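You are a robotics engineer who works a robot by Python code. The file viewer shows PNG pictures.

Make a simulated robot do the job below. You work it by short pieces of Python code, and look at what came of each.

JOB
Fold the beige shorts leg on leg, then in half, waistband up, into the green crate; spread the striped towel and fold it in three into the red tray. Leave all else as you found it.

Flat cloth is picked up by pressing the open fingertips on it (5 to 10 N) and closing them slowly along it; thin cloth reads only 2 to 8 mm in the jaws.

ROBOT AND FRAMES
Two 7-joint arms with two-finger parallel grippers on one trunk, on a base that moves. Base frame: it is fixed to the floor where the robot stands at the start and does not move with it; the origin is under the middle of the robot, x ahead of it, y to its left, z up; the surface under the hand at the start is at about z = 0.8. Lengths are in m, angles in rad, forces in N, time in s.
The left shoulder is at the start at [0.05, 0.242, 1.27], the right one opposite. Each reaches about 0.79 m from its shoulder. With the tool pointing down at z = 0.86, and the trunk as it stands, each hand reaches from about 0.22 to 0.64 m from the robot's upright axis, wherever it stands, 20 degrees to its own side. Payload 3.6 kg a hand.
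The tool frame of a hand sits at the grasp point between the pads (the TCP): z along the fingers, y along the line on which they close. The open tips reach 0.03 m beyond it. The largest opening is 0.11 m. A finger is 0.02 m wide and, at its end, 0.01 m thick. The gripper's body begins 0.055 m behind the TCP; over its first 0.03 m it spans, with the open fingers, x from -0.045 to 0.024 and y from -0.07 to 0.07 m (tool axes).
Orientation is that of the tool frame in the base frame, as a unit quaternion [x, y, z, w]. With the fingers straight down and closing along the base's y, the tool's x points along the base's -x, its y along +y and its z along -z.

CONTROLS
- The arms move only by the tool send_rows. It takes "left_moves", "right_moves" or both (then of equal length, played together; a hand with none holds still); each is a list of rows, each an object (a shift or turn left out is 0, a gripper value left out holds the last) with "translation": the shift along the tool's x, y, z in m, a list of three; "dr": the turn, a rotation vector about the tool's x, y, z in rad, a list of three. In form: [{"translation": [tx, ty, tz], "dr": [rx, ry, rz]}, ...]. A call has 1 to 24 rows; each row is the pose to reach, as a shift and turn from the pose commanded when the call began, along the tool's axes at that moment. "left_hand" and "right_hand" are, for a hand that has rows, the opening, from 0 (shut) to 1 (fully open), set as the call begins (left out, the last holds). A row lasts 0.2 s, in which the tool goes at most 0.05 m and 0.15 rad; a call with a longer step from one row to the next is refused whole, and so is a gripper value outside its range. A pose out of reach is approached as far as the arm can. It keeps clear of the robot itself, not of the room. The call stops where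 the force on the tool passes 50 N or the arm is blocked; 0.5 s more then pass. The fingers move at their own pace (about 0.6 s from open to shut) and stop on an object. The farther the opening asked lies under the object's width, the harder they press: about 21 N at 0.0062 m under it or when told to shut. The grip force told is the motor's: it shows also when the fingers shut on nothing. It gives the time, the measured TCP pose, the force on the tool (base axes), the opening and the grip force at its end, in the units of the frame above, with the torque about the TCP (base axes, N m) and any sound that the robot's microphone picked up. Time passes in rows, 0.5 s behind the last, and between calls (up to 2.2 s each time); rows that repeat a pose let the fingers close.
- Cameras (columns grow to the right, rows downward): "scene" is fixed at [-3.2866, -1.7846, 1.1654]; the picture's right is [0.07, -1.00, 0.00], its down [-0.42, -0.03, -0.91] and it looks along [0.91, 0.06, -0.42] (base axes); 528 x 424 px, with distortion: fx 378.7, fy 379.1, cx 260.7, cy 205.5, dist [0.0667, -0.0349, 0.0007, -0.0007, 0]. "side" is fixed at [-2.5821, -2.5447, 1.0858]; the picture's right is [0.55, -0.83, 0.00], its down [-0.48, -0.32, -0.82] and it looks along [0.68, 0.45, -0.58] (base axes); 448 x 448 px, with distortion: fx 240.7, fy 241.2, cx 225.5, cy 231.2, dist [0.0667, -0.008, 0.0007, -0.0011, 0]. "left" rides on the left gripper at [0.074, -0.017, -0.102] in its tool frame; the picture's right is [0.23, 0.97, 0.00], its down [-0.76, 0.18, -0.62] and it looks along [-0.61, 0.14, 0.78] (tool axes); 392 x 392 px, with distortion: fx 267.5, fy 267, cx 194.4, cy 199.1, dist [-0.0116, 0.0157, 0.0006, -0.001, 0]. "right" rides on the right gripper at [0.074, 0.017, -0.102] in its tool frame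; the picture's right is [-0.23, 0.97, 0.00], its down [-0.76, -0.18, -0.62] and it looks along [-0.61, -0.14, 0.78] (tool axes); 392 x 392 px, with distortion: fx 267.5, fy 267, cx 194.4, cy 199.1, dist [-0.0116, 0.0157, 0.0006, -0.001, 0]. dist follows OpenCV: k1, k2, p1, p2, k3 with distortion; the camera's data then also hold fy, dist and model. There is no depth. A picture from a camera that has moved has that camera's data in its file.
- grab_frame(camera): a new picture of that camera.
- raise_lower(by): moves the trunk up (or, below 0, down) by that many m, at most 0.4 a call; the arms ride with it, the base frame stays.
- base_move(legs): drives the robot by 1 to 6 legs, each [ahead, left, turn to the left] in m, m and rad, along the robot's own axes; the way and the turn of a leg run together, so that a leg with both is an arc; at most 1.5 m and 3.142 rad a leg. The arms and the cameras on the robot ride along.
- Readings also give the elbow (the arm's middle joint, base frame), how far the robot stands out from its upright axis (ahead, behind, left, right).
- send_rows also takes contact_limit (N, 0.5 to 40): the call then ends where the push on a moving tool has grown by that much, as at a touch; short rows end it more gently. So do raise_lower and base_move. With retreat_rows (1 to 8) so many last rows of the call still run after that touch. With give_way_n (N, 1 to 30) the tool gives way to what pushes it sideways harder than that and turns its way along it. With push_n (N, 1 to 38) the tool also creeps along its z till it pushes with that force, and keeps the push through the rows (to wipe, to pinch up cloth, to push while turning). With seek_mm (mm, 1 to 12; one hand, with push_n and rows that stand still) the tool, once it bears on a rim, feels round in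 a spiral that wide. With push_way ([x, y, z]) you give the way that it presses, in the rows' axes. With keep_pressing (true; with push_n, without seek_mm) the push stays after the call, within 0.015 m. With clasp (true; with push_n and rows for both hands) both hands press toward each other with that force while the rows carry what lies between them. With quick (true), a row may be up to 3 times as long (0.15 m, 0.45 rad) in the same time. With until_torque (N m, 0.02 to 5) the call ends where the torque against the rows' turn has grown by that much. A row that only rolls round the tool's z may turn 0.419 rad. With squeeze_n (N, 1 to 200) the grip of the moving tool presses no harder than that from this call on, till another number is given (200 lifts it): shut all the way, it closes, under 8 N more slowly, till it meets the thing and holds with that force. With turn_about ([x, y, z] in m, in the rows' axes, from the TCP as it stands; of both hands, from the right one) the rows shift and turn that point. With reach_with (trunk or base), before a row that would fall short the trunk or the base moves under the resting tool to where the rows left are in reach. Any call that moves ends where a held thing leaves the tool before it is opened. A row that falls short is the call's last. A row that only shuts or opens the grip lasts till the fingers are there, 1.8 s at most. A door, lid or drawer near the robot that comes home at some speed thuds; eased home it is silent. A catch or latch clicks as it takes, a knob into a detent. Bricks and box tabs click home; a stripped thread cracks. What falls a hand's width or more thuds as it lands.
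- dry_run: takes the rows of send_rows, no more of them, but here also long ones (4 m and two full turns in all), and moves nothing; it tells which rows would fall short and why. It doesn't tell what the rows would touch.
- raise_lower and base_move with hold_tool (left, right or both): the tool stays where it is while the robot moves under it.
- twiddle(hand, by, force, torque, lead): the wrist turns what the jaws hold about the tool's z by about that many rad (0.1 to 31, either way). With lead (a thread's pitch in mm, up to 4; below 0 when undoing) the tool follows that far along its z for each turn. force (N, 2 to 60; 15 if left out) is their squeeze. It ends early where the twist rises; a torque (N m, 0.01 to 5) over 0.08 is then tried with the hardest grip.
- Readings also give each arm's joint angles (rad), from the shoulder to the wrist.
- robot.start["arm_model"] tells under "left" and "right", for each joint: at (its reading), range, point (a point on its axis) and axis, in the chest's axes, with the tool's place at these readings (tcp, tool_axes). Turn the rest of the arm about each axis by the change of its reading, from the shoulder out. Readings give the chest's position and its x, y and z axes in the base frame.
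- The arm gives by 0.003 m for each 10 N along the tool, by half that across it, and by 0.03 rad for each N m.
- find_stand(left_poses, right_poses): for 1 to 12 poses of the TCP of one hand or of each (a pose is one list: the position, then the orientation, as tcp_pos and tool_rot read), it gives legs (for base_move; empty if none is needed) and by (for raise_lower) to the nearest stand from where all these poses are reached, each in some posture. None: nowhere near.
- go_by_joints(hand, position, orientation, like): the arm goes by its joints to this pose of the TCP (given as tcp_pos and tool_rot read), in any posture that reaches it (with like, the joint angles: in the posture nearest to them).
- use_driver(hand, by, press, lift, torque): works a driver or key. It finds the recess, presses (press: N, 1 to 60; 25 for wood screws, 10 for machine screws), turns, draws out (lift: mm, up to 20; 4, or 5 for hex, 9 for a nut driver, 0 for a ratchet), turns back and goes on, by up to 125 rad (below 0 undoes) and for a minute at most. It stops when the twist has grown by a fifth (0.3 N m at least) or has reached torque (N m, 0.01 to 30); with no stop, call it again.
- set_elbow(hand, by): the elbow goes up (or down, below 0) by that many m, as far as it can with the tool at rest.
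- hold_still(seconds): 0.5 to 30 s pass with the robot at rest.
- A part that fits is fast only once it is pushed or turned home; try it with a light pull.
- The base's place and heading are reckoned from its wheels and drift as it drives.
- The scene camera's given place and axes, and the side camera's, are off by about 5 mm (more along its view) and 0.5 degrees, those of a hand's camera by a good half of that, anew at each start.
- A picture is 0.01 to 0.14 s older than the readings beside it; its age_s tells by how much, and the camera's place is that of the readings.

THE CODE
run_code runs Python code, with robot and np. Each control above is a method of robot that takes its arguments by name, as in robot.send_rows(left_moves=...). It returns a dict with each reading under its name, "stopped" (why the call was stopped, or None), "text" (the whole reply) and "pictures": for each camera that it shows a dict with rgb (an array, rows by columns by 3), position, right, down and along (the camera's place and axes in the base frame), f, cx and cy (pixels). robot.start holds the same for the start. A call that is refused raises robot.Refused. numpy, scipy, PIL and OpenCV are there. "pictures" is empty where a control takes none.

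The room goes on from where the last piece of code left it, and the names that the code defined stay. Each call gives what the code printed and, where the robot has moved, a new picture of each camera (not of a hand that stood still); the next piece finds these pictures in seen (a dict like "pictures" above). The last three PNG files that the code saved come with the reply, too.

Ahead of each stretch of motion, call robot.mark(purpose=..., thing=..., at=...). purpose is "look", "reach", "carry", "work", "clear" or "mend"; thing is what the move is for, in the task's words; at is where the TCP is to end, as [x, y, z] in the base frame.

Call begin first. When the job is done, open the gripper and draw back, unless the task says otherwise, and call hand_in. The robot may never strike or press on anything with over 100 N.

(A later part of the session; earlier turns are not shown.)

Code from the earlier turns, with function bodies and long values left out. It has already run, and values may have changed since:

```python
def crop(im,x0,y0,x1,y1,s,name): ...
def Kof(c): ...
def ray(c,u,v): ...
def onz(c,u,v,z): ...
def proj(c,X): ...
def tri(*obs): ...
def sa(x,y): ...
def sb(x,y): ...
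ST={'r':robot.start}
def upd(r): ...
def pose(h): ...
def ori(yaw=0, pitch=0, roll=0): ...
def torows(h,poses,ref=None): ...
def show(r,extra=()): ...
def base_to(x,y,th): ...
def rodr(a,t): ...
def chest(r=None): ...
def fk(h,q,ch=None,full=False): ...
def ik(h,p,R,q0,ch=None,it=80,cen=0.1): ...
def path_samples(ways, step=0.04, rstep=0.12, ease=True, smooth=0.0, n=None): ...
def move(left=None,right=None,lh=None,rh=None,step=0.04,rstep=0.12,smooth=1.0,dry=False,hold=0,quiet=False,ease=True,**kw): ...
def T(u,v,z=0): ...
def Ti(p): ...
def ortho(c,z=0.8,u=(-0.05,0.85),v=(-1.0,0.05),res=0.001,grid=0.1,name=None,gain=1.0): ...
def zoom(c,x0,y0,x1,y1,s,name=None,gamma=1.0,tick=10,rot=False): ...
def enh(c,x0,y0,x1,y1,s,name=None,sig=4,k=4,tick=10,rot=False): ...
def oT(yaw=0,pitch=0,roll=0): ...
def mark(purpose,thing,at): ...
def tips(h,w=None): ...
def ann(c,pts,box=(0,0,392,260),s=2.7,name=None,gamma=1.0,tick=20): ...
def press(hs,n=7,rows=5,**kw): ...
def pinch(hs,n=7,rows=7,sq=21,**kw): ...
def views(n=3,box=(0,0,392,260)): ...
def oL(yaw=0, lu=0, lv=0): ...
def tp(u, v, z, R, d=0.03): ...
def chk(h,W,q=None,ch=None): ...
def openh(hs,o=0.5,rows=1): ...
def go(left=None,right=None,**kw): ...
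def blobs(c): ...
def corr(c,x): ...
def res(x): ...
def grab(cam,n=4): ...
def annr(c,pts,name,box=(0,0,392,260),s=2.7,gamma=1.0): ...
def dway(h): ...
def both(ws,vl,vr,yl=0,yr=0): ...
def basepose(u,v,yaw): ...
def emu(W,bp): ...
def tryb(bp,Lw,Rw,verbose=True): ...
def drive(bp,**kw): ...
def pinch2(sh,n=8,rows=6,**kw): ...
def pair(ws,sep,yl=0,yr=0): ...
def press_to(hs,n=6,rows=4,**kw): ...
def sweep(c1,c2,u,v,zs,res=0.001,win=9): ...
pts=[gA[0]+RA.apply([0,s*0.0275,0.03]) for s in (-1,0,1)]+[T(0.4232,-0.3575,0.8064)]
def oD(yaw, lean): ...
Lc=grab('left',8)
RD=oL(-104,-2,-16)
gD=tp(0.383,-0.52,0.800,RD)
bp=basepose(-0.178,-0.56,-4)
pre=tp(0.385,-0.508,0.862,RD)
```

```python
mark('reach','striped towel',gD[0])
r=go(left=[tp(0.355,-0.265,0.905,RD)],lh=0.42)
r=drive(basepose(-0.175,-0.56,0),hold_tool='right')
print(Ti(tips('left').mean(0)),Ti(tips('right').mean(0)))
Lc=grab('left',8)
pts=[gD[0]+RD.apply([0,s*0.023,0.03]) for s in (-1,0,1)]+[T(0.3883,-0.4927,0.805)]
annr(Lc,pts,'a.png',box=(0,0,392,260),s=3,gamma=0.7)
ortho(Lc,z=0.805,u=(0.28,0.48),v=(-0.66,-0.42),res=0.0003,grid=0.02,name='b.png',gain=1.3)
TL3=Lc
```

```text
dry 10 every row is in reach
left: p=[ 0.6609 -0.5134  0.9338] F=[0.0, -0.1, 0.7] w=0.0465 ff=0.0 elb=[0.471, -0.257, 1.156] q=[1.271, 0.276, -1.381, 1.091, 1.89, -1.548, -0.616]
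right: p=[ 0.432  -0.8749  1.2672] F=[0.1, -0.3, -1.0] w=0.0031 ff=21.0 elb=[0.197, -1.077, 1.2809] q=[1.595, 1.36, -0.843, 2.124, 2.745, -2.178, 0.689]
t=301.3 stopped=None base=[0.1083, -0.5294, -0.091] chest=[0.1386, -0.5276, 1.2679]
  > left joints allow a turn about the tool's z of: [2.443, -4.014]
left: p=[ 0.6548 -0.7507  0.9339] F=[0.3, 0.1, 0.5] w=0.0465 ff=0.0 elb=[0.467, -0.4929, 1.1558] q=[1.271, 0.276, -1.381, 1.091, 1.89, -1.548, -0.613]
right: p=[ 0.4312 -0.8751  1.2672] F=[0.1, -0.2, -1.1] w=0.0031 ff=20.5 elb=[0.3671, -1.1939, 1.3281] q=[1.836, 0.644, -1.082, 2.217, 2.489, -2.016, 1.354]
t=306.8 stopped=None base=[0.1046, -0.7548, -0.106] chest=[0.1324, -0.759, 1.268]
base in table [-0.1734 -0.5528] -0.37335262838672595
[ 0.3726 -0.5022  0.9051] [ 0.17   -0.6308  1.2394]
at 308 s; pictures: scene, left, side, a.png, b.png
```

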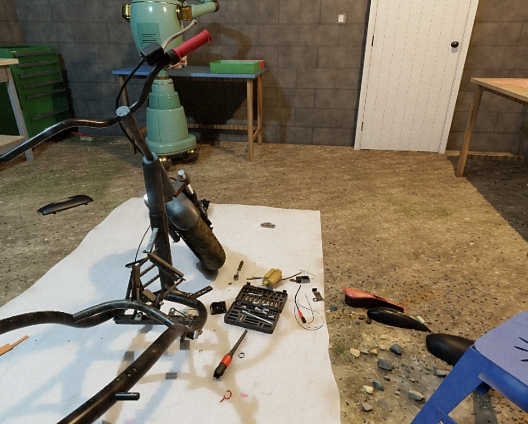

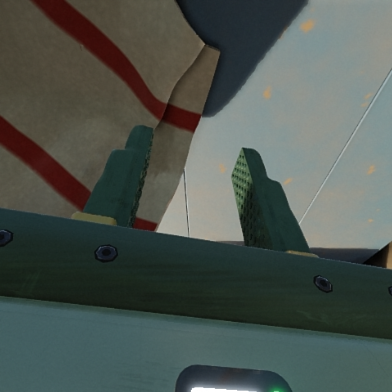

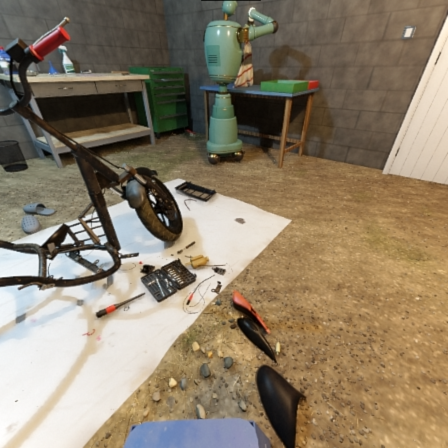

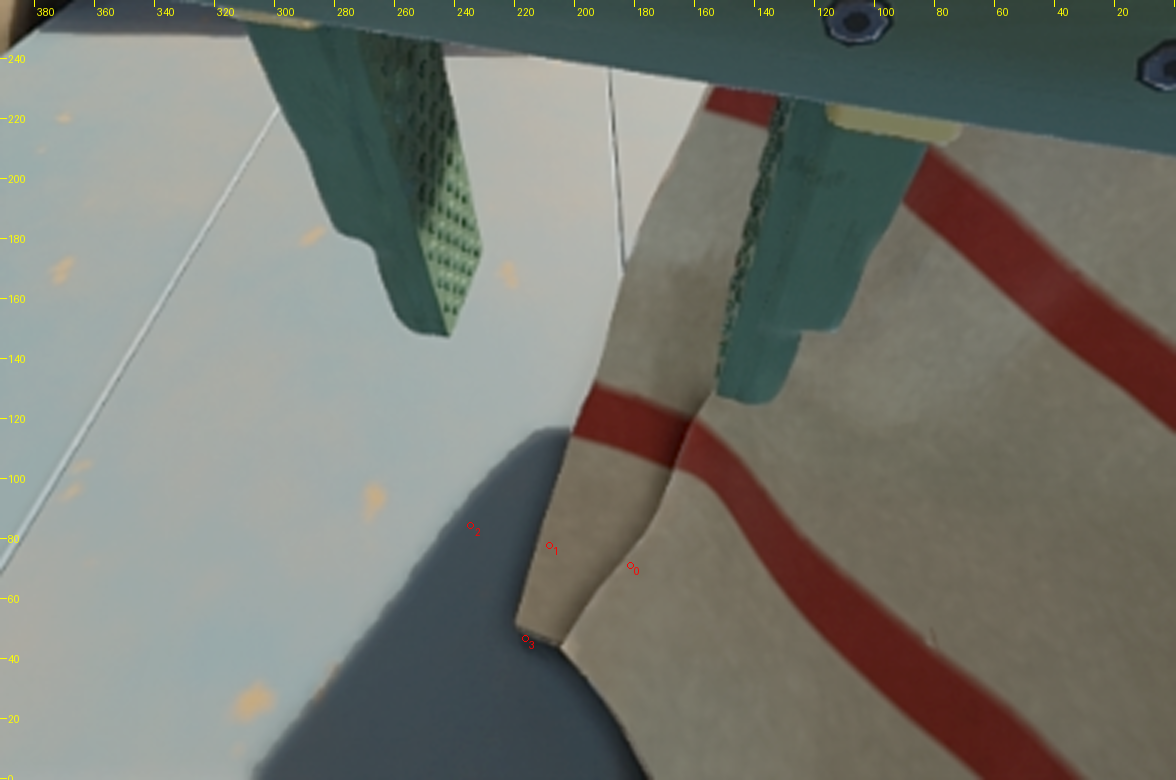

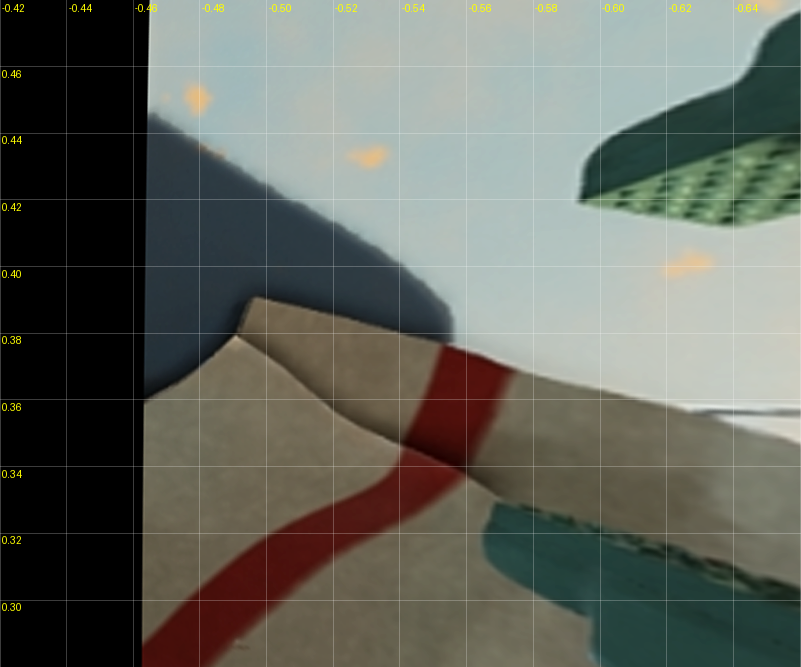

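```python
W=[tp(0.397,-0.528,0.845,RD),tp(0.395,-0.530,0.812,RD),tp(0.387,-0.529,0.809,RD)]
r=go(left=W,step=0.02,smooth=0.5)
r=press_to(['left'],n=6,push_way=dway('left'))
Lc=grab('left',4);annr(Lc,[],'a.png',box=(60,40,340,260),s=4,gamma=0.7)
print(Ti(tips('left')[0]),Ti(tips('left')[1]))
```

```text
dry 7 every row is in reach
left: p=[ 0.6657 -0.7787  0.8376] F=[0.3, -0.2, 0.7] w=0.0465 ff=0.1 elb=[0.447, -0.585, 1.1228] q=[1.155, -0.024, -1.339, 0.51, 1.773, -1.354, -0.979]
right: p=[ 0.4308 -0.8755  1.2673] F=[-0.2, -0.3, -1.0] w=0.0031 ff=21.0 elb=[0.3671, -1.1939, 1.3281] q=[1.836, 0.644, -1.082, 2.217, 2.489, -2.016, 1.354]
t=309.8 stopped=None base=[0.1046, -0.7547, -0.106] chest=[0.132, -0.7593, 1.268]
  > left joints allow a turn about the tool's z of: [1.92, -4.014]
left: p=[ 0.6663 -0.7791  0.8316] F=[-0.3, 0.1, 3.5] w=0.0468 ff=0.3 elb=[0.444, -0.597, 1.124] q=[1.154, -0.066, -1.325, 0.421, 1.777, -1.34, -1.037]
right: p=[ 0.4303 -0.8749  1.2675] F=[0.0, -0.1, -1.0] w=0.0031 ff=20.7 elb=[0.3671, -1.1939, 1.3281] q=[1.836, 0.644, -1.082, 2.217, 2.489, -2.016, 1.354]
t=310.9 stopped=None base=[0.1046, -0.7547, -0.106] chest=[0.1316, -0.7594, 1.268]
  > left joints allow a turn about the tool's z of: [1.92, -4.014]
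[ 0.3641 -0.524   0.8021] [ 0.4096 -0.5349  0.8035]
at 311 s; pictures: scene, left, side, a.png
```

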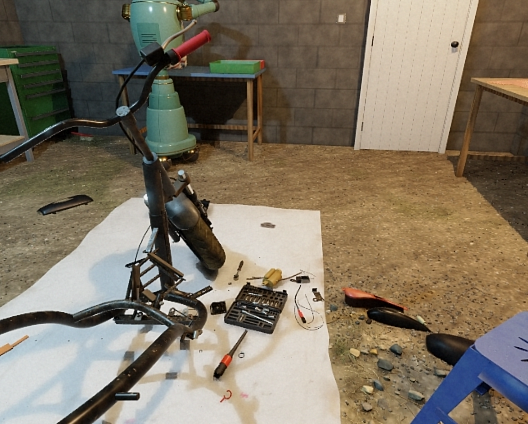

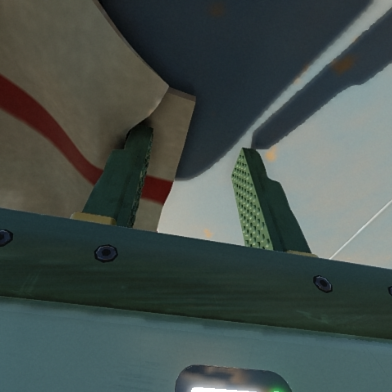

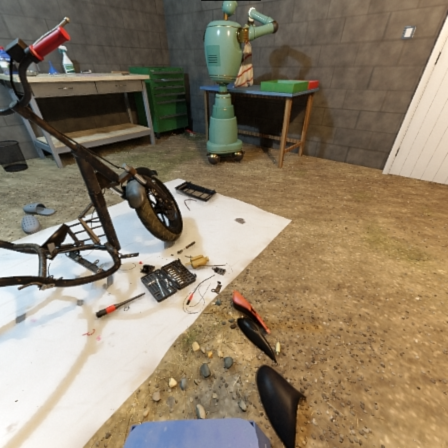

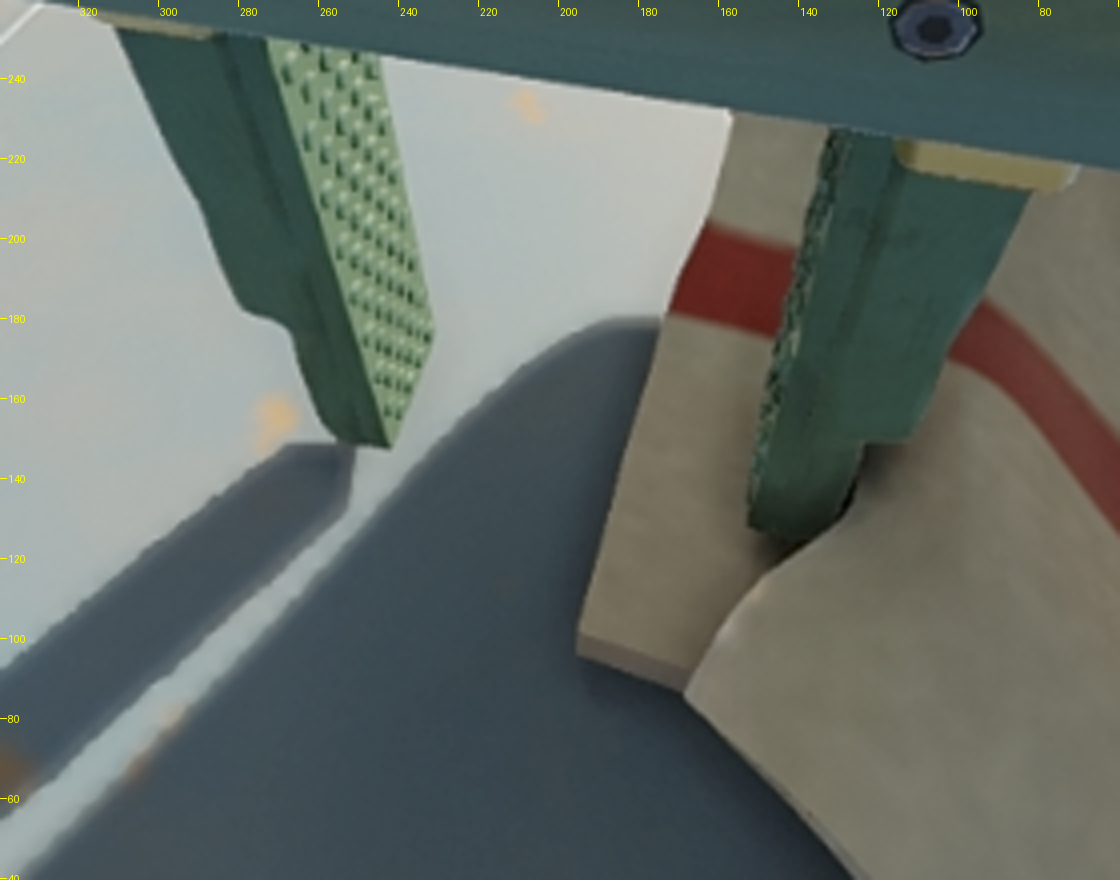

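```python
r=pinch(['left'],n=6,push_way=dway('left'))
Lc=grab('left',4);annr(Lc,[],'a.png',box=(60,40,340,260),s=4,gamma=0.7)
```

```text
left: p=[ 0.6663 -0.7794  0.8305] F=[0.3, 1.1, 6.4] w=0.0 ff=15.1 elb=[0.4431, -0.5991, 1.1241] q=[1.154, -0.073, -1.323, 0.408, 1.772, -1.335, -1.052]
right: p=[ 0.43   -0.8747  1.2676] F=[0.1, -0.3, -0.9] w=0.0031 ff=21.4 elb=[0.3671, -1.1939, 1.3281] q=[1.836, 0.644, -1.082, 2.217, 2.489, -2.016, 1.354]
t=313.2 stopped=None base=[0.1046, -0.7547, -0.106] chest=[0.1313, -0.7592, 1.268]
  > left joints allow a turn about the tool's z of: [1.92, -4.014]
at 313 s; pictures: scene, left, side, a.png
```

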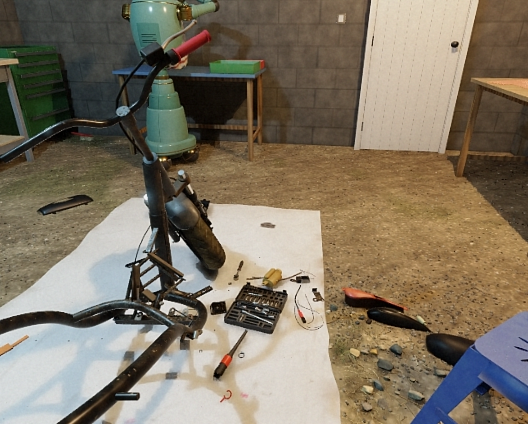

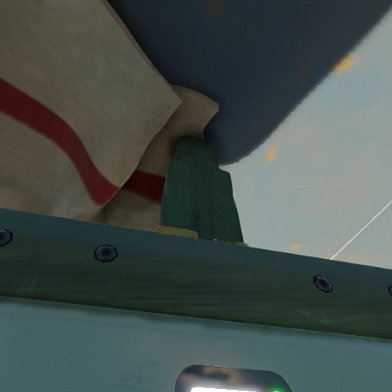

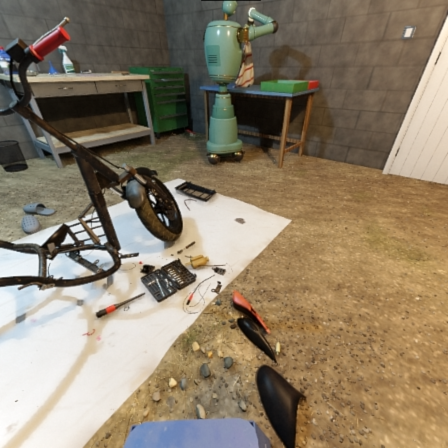

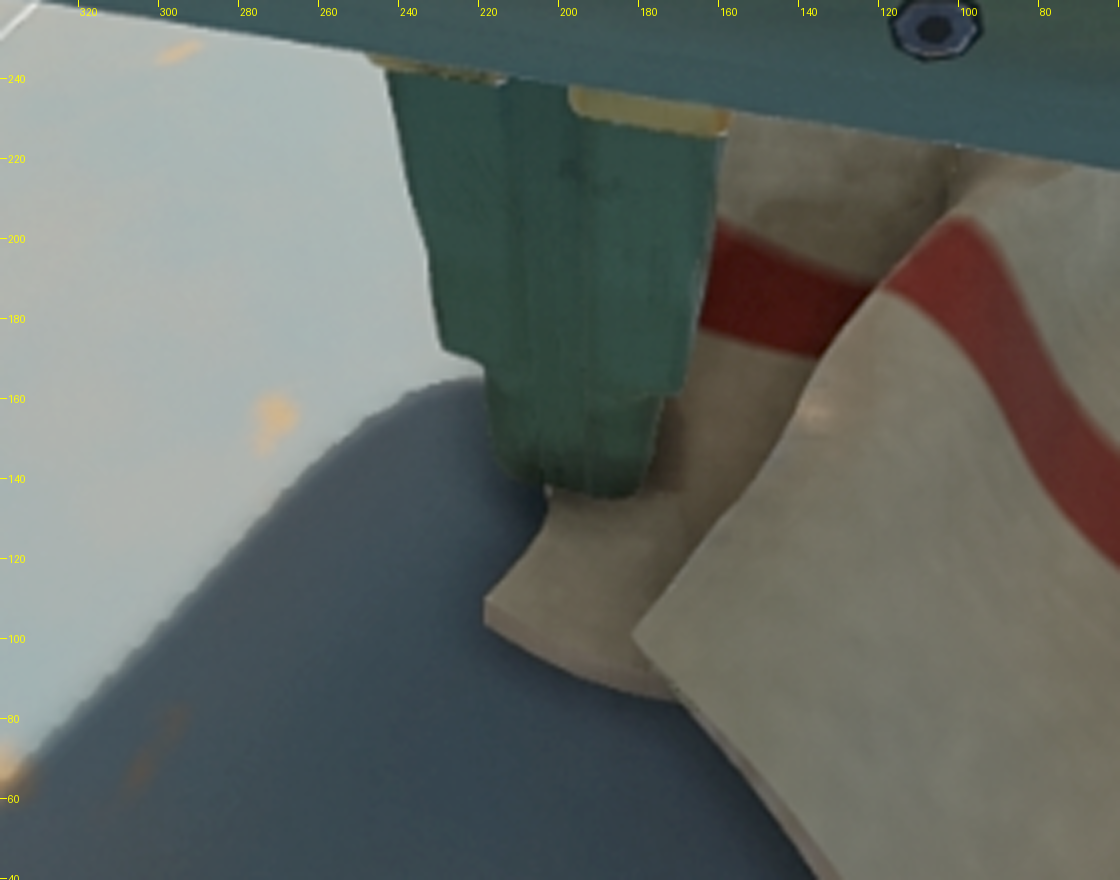

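```python
for z in (0.805,0.81,0.815): print(Ti(onz(Lc,218,108,z)))
mark('mend','striped towel',tp(0.365,-0.522,0.803,RD)[0])
r=move(left=[tp(0.387,-0.529,0.813,RD)],quiet=True)
r=move(left=[tp(0.375,-0.526,0.8125,RD),tp(0.365,-0.522,0.812,RD)],lh=0.55,step=0.006)
Lc=grab('left',4);annr(Lc,[],'a.png',box=(60,20,340,260),s=4,gamma=0.7)
ortho(Lc,z=0.806,u=(0.28,0.48),v=(-0.66,-0.42),res=0.0003,grid=0.02,name='b.png',gain=1.3)
print(Ti(tips('left')[0]),Ti(tips('left')[1]))
```

```text
[ 0.4006 -0.4993  0.805 ]
[ 0.4002 -0.4957  0.81  ]
[ 0.3999 -0.4922  0.815 ]
left: p=[ 0.6457 -0.7693  0.8408] F=[0.4, -0.1, 0.6] w=0.0606 ff=0.0 elb=[0.448, -0.5381, 1.1119] q=[1.121, 0.126, -1.363, 0.822, 1.726, -1.37, -0.806]
right: p=[ 0.4307 -0.875   1.2674] F=[0.0, -0.1, -1.1] w=0.0031 ff=20.9 elb=[0.3671, -1.1939, 1.3281] q=[1.836, 0.644, -1.082, 2.217, 2.489, -2.016, 1.354]
t=315.6 stopped=None base=[0.1046, -0.7547, -0.106] chest=[0.132, -0.7595, 1.2679]
  > left joints allow a turn about the tool's z of: [2.094, -3.84]
[ 0.3362 -0.5144  0.8108] [ 0.395  -0.5289  0.8131]
at 317 s; pictures: scene, left, side, a.png, b.png
```

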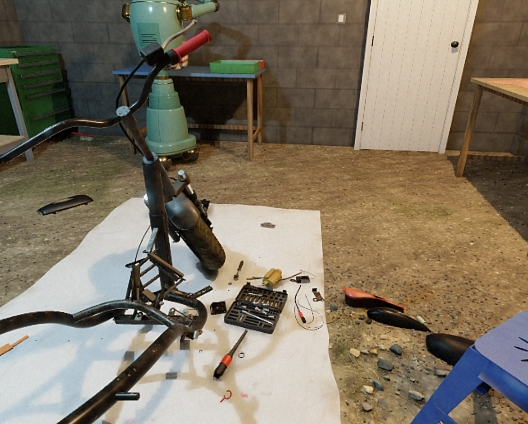

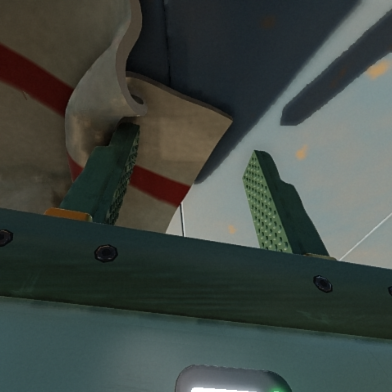

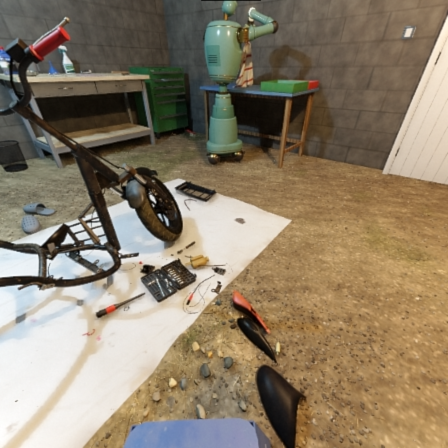

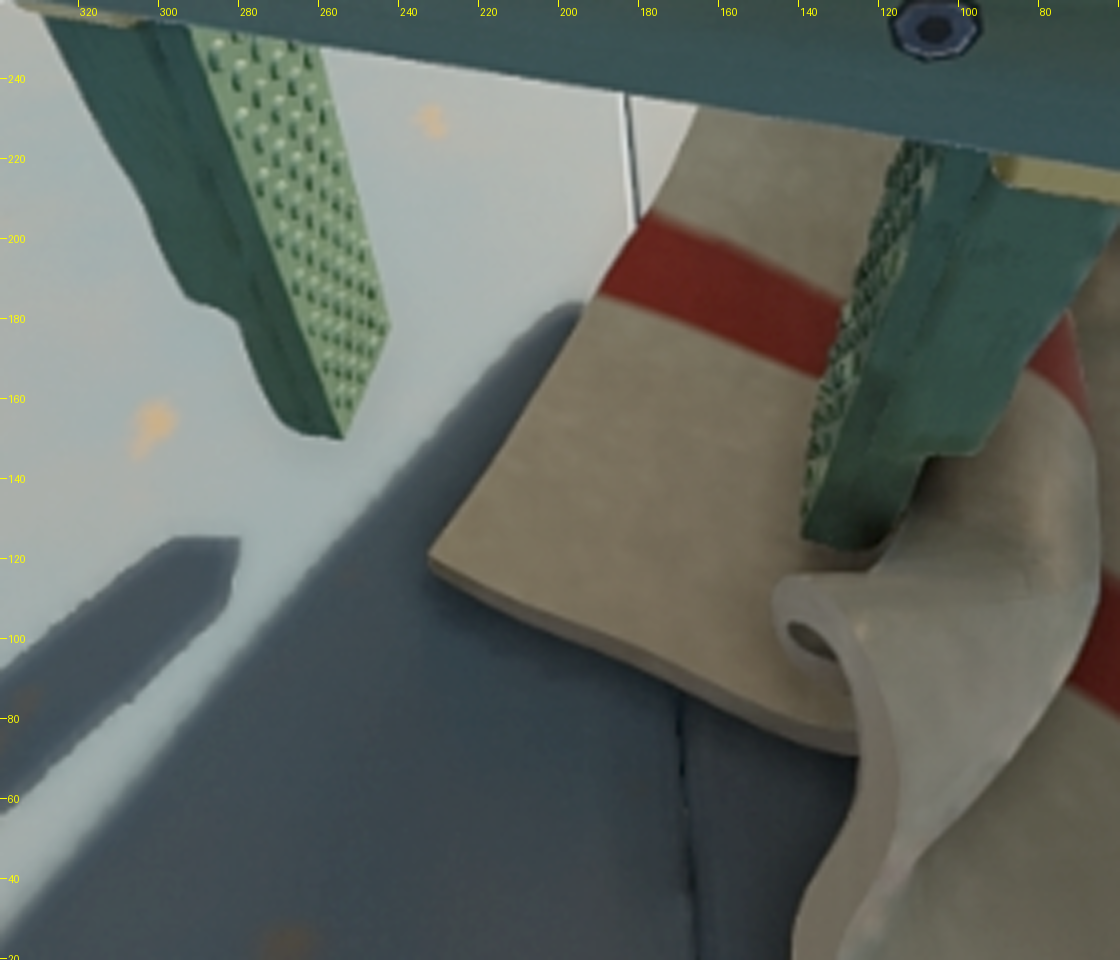

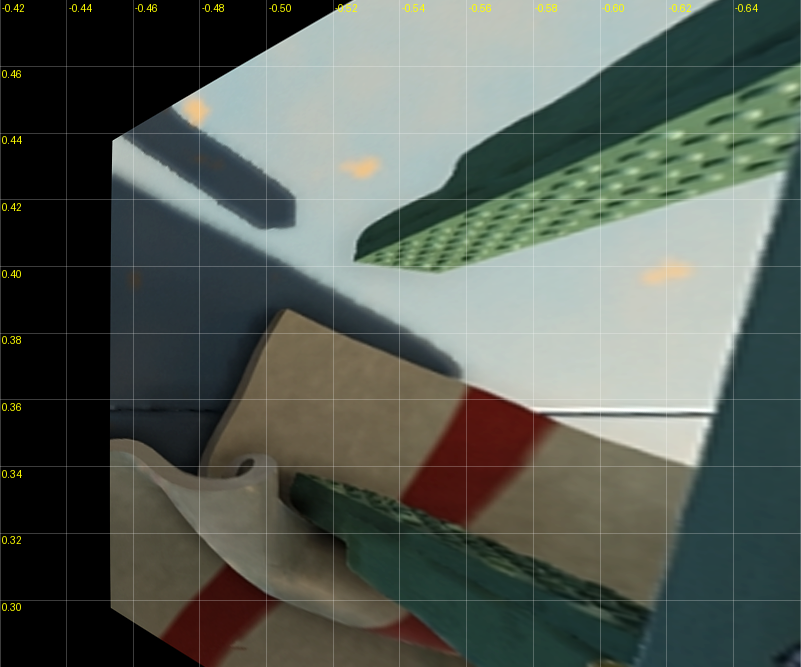

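```python
r=move(left=[tp(0.361,-0.522,0.805,RD)],quiet=True)
r=press_to(['left'],n=7,push_way=dway('left'))
r=pinch(['left'],n=7,rows=8,push_way=dway('left'))
Lc=grab('left',4);annr(Lc,[],'a.png',box=(60,20,340,260),s=4,gamma=0.7)
```

```text
left: p=[ 0.6414 -0.7695  0.8314] F=[1.0, 0.3, 6.8] w=0.0603 ff=0.1 elb=[0.4448, -0.5419, 1.108] q=[1.105, 0.112, -1.358, 0.792, 1.726, -1.361, -0.827]
right: p=[ 0.4303 -0.8747  1.2674] F=[0.1, -0.1, -1.0] w=0.0031 ff=21.3 elb=[0.3671, -1.1939, 1.3281] q=[1.836, 0.644, -1.082, 2.217, 2.487, -2.016, 1.354]
t=318.9 stopped=None base=[0.1046, -0.7547, -0.106] chest=[0.1316, -0.7592, 1.268]
  > left joints allow a turn about the tool's z of: [2.094, -3.84]
left: p=[ 0.6414 -0.7696  0.8307] F=[-1.4, 1.0, 6.4] w=0.0109 ff=21.3 elb=[0.444, -0.5419, 1.1069] q=[1.101, 0.108, -1.353, 0.785, 1.724, -1.36, -0.841]
right: p=[ 0.4299 -0.8747  1.2675] F=[-0.1, -0.4, -1.0] w=0.0031 ff=21.3 elb=[0.3671, -1.1939, 1.3281] q=[1.836, 0.644, -1.082, 2.217, 2.489, -2.016, 1.354]
t=321.3 stopped=None base=[0.1046, -0.7547, -0.106] chest=[0.1312, -0.7592, 1.2679]
  > left joints allow a turn about the tool's z of: [2.094, -3.84]
at 322 s; pictures: scene, left, side, a.png
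```

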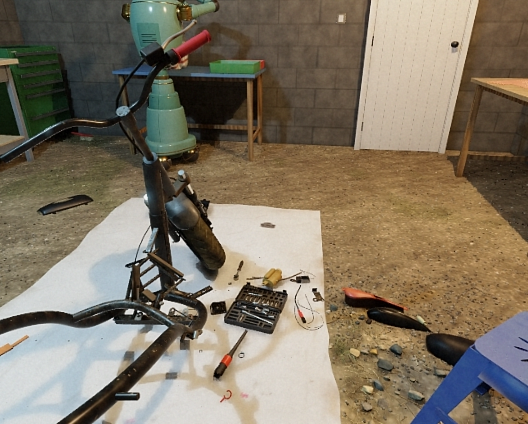

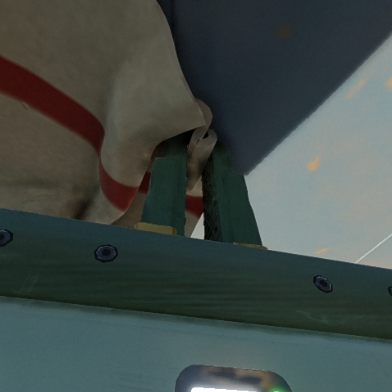

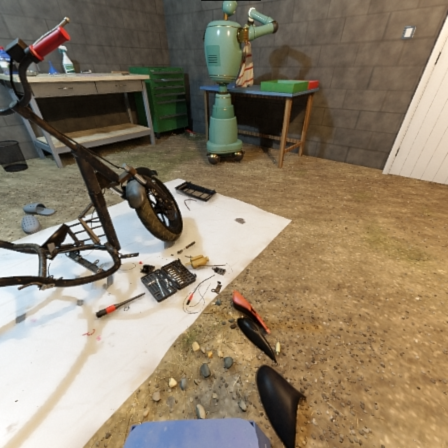

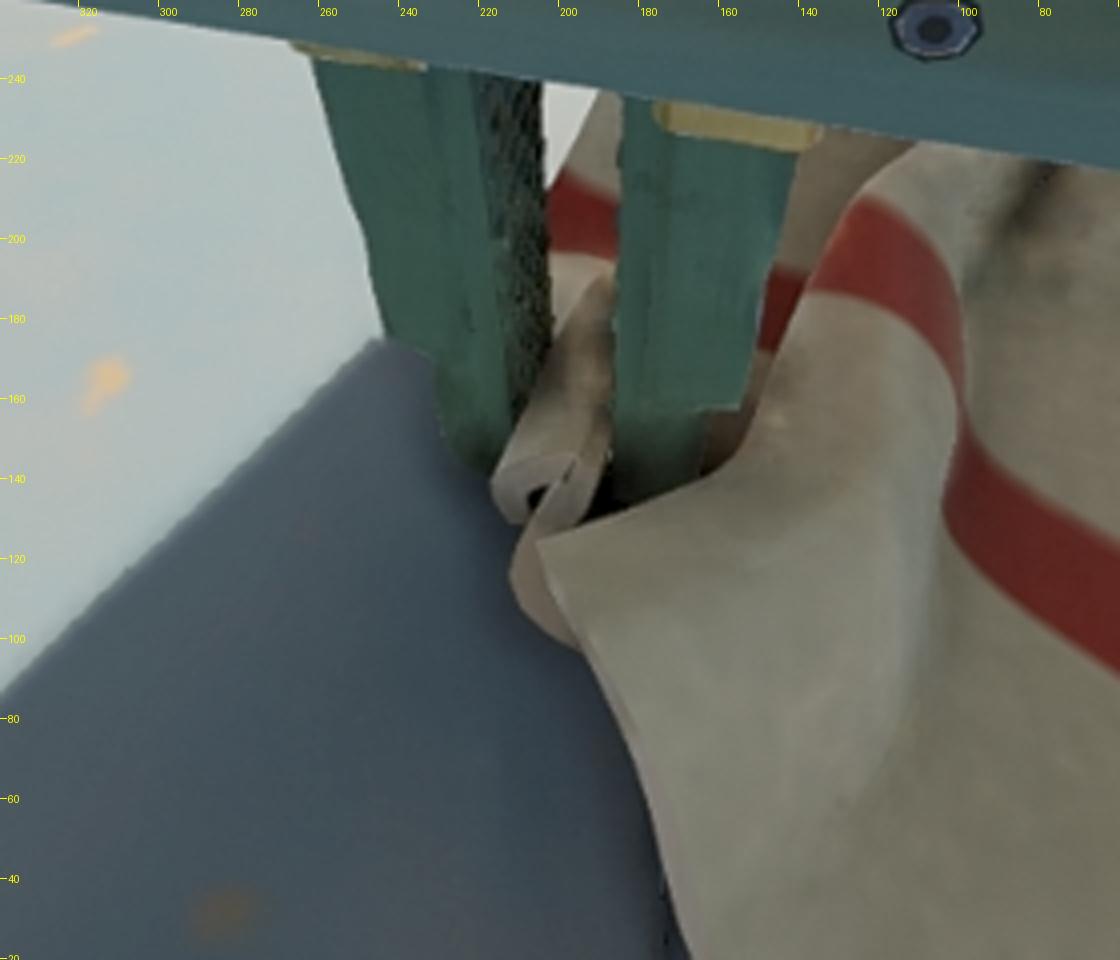

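```python
Lw=[tp(0.365,-0.50,0.88,oL(-100,0,-14)),tp(0.33,-0.38,1.03,oL(-95,0,-10)),tp(0.28,-0.27,1.16,oL(-90,0,-8))]
Rw=[tp(0.18,-0.64,1.235,oD(58,20)),tp(0.23,-0.70,1.20,oD(75,15)),tp(0.28,-0.77,1.16,oD(90,8))]
mark('work','striped towel',(Lw[-1][0]+Rw[-1][0])/2)
r=go(left=Lw,right=Rw,step=0.03,lh=0,squeeze_n=200)
Lc,Rc=views(6)
```

```text
dry 17 every row is in reach
left: p=[ 0.5815 -0.5151  1.1876] F=[0.0, -0.6, 0.1] w=0.0109 ff=21.3 elb=[0.3861, -0.2909, 1.297] q=[1.784, 1.016, -1.391, 1.784, 2.543, -2.15, -0.005]
right: p=[ 0.5344 -1.02    1.1897] F=[0.1, 0.1, -0.4] w=0.0031 ff=21.3 elb=[0.3419, -1.229, 1.2581] q=[1.557, 0.794, -1.075, 1.789, 2.588, -2.412, 0.356]
t=325.3 stopped=None base=[0.1046, -0.7547, -0.106] chest=[0.1316, -0.7593, 1.2685]
  > left joints allow a turn about the tool's z of: [3.491, -3.491]
  > right joints allow a turn about the tool's z of: [3.491, -3.665]
at 329 s; pictures: scene, right, left, side, a.png, b.png, c.png
```

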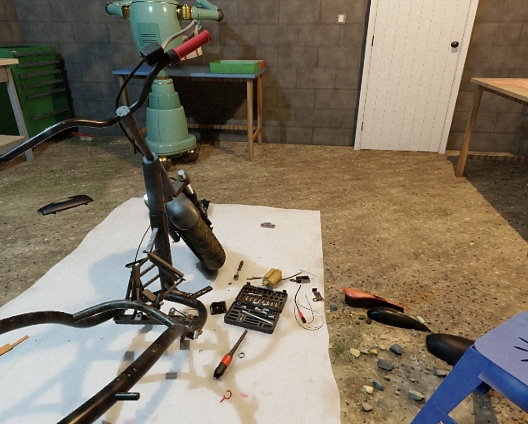

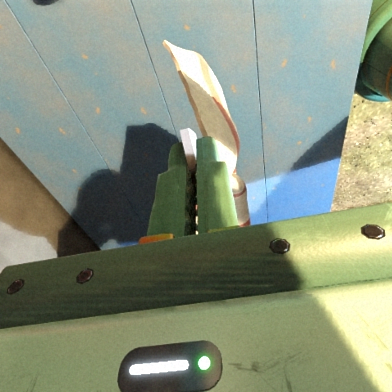

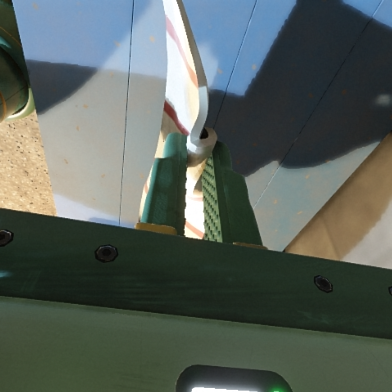

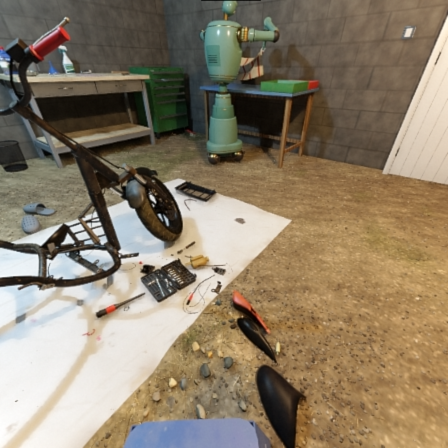

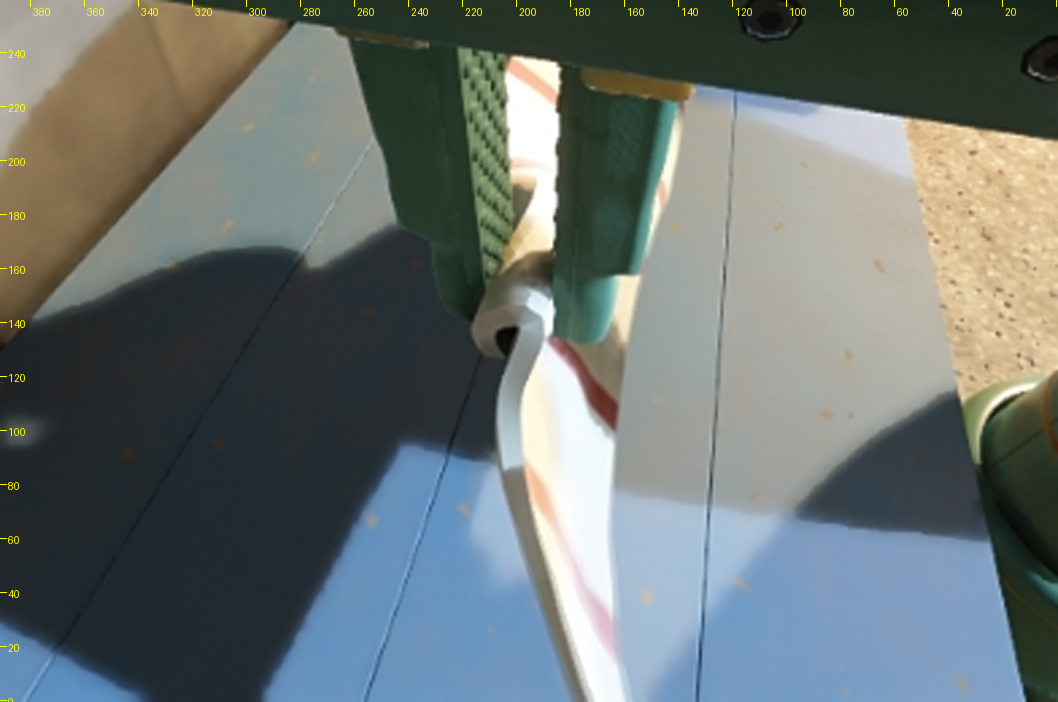

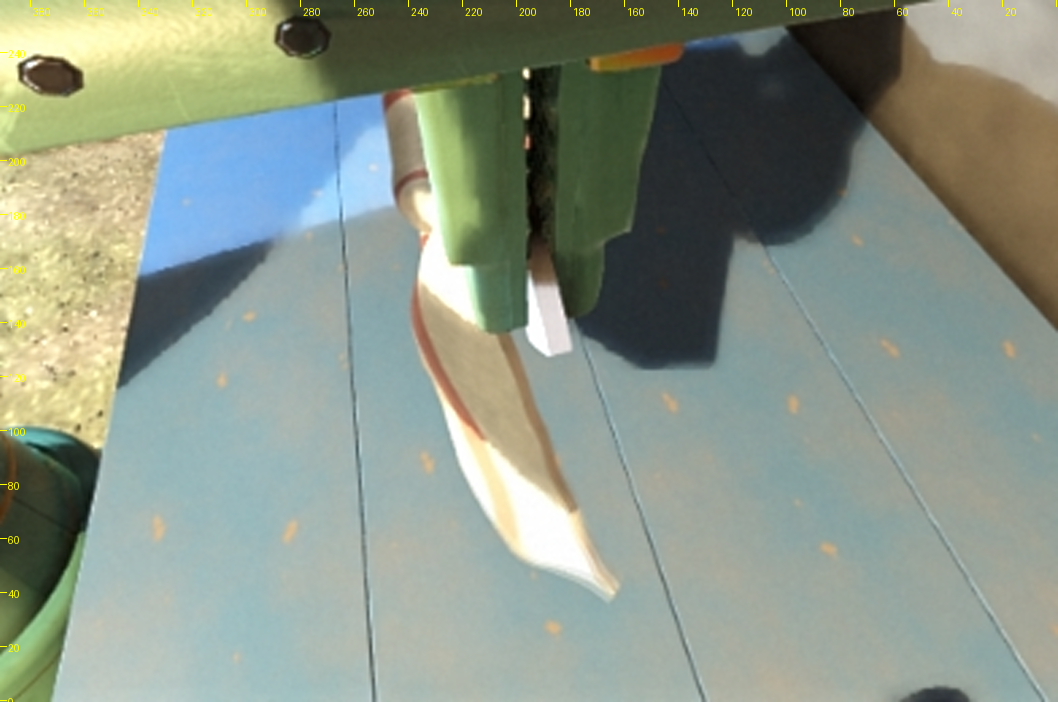

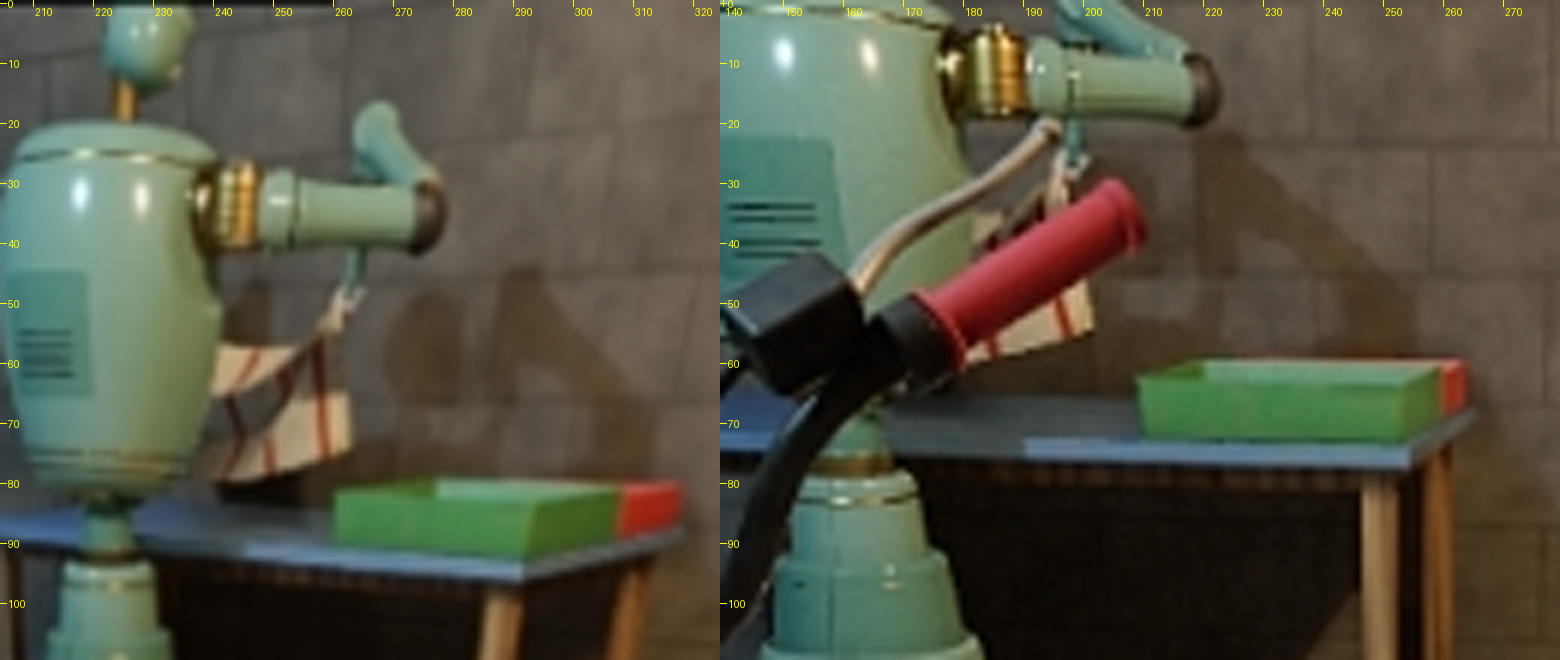

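```python
Lw=[tp(0.115,-0.238,1.13,oL(-90,0,-8))]
Rw=[tp(0.115,-0.783,1.13,oL(90,8,8))]
r=go(left=Lw,right=Rw,step=0.02,hold=2)
Lc,Rc=views(6)
```

```text
dry 10 right hand would fall short: row 9, 10 (row 9: joint 4 at its end (1 is at the shoulder); short by 0.004 m and 0.0 rad; the last pose is in reach with the trunk moved by -0.1 m; with reach_with the robot looks for a place from which the rows are in reach)
Traceback (most recent call last):
  File "code113", line 3, in <module>
    r=go(left=Lw,right=Rw,step=0.02,hold=2)
  File "code23", line 5, in go
    if 'every row is in reach' not in r['text']: raise Exception('not in reach')
                                                 ^^^^^^^^^^^^^^^^^^^^^^^^^^^^^^^
Exception: not in reach
at 329 s; pictures: scene, side
```

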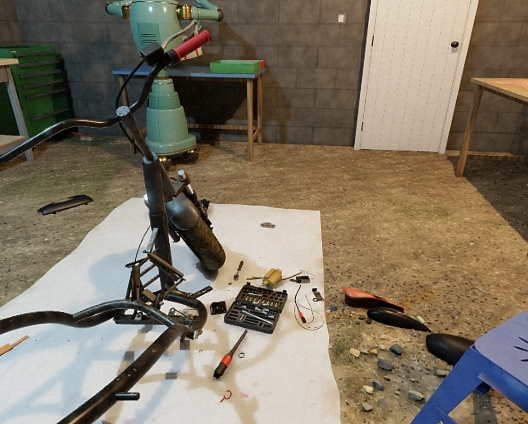

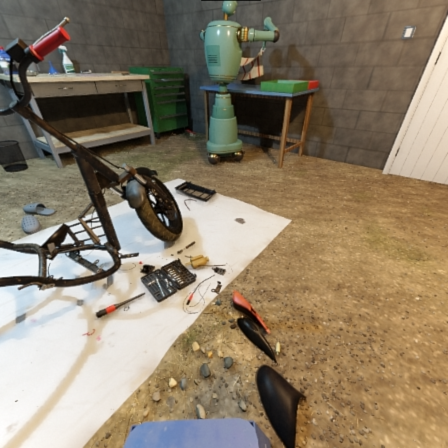

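```python
vl,vr=-0.240,-0.785
def laypath(vl,vr):
    ws=[(0.115,1.13,-8,90),(0.112,1.09,-8,90),(0.21,0.995,2,100),(0.32,0.895,14,112),(0.415,0.815,24,120)]
    return [tp(u,vl,z,oL(-90,l,-8)) for u,z,l,y in ws],[tp(u,vr,z,oL(y,l,8)) for u,z,l,y in ws]
Lw,Rw=laypath(vl,vr)
move(left=Lw,right=Rw,dry=True);chk('left',Lw);chk('right',Rw)
```

```text
dry 17 every row is in reach
left [ 0.119 -0.236  1.159] [ 1.91  1.42 -1.54  2.29  2.73 -2.15  0.1 ] err 0.0 mg 0.13 [-0.05 -0.01  1.29]
left [ 0.116 -0.236  1.119] [ 1.71  1.45 -1.48  2.33  2.55 -2.03  0.01] err 0.0 mg 0.18 [-0.06 -0.01  1.27]
left [ 0.209 -0.236  1.025] [ 1.35  1.29 -1.41  2.1   2.   -1.64 -0.27] err 0.0 mg 0.41 [-0.02 -0.02  1.24]
left [ 0.313 -0.236  0.924] [ 1.05  1.04 -1.28  1.71  1.56 -1.3  -0.53] err 0.0 mg 0.8 [ 0.03 -0.06  1.17]
left [ 0.403 -0.236  0.842] [ 0.91  0.73 -1.13  1.2   1.31 -0.99 -0.87] err 0.0 mg 1.13 [ 0.07 -0.12  1.11]
right [ 0.119 -0.789  1.159] [ 1.93  1.17 -1.56  2.36  2.65 -1.95  0.28] err 0.0 mg 0.16 [ 0.02 -1.07  1.31]
right [ 0.116 -0.789  1.119] [ 1.82  1.19 -1.6   2.4   2.47 -1.85  0.23] err 0.0 mg 0.12 [ 0.01 -1.07  1.29]
right [ 0.209 -0.789  1.025] [ 1.41  1.07 -1.48  2.16  1.95 -1.67 -0.16] err 0.0 mg 0.35 [ 0.04 -1.06  1.23]
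right [ 0.313 -0.789  0.924] [ 1.08  0.87 -1.32  1.77  1.47 -1.41 -0.65] err 0.0 mg 0.75 [ 0.06 -1.02  1.15]
right [ 0.403 -0.789  0.842] [ 0.93  0.6  -1.19  1.26  1.17 -1.07 -1.13] err 0.0 mg 1.01 [ 0.08 -0.95  1.1 ]
at 329 s; pictures: scene, side
```

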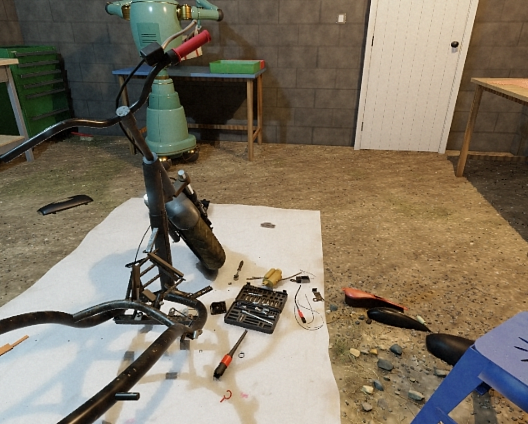

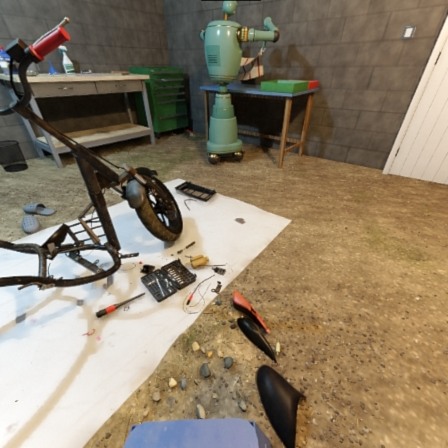

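```python
r=go(left=[tp(0.118,vl,1.14,oL(-90,-8,-8))],right=[tp(0.118,vr,1.14,oL(90,-8,8))],step=0.02)
Lc,Rc=views(6)
```

```text
dry 10 every row is in reach
left: p=[ 0.4297 -0.4694  1.1698] F=[0.1, -1.2, 0.1] w=0.0109 ff=20.9 elb=[0.283, -0.2269, 1.2858] q=[1.841, 1.407, -1.431, 2.276, 2.791, -2.213, 0.157]
right: p=[ 0.3752 -1.0191  1.1707] F=[0.0, 0.6, -0.7] w=0.0031 ff=21.1 elb=[0.26, -1.285, 1.2671] q=[1.576, 1.115, -1.122, 2.332, 2.786, -2.218, 0.506]
t=331.1 stopped=None base=[0.1046, -0.7547, -0.106] chest=[0.1317, -0.7593, 1.2684]
  > left joints allow a turn about the tool's z of: [3.142, -2.967]
  > right joints allow a turn about the tool's z of: [2.793, -3.665]
at 333 s; pictures: scene, right, left, side, a.png, b.png, c.png
```

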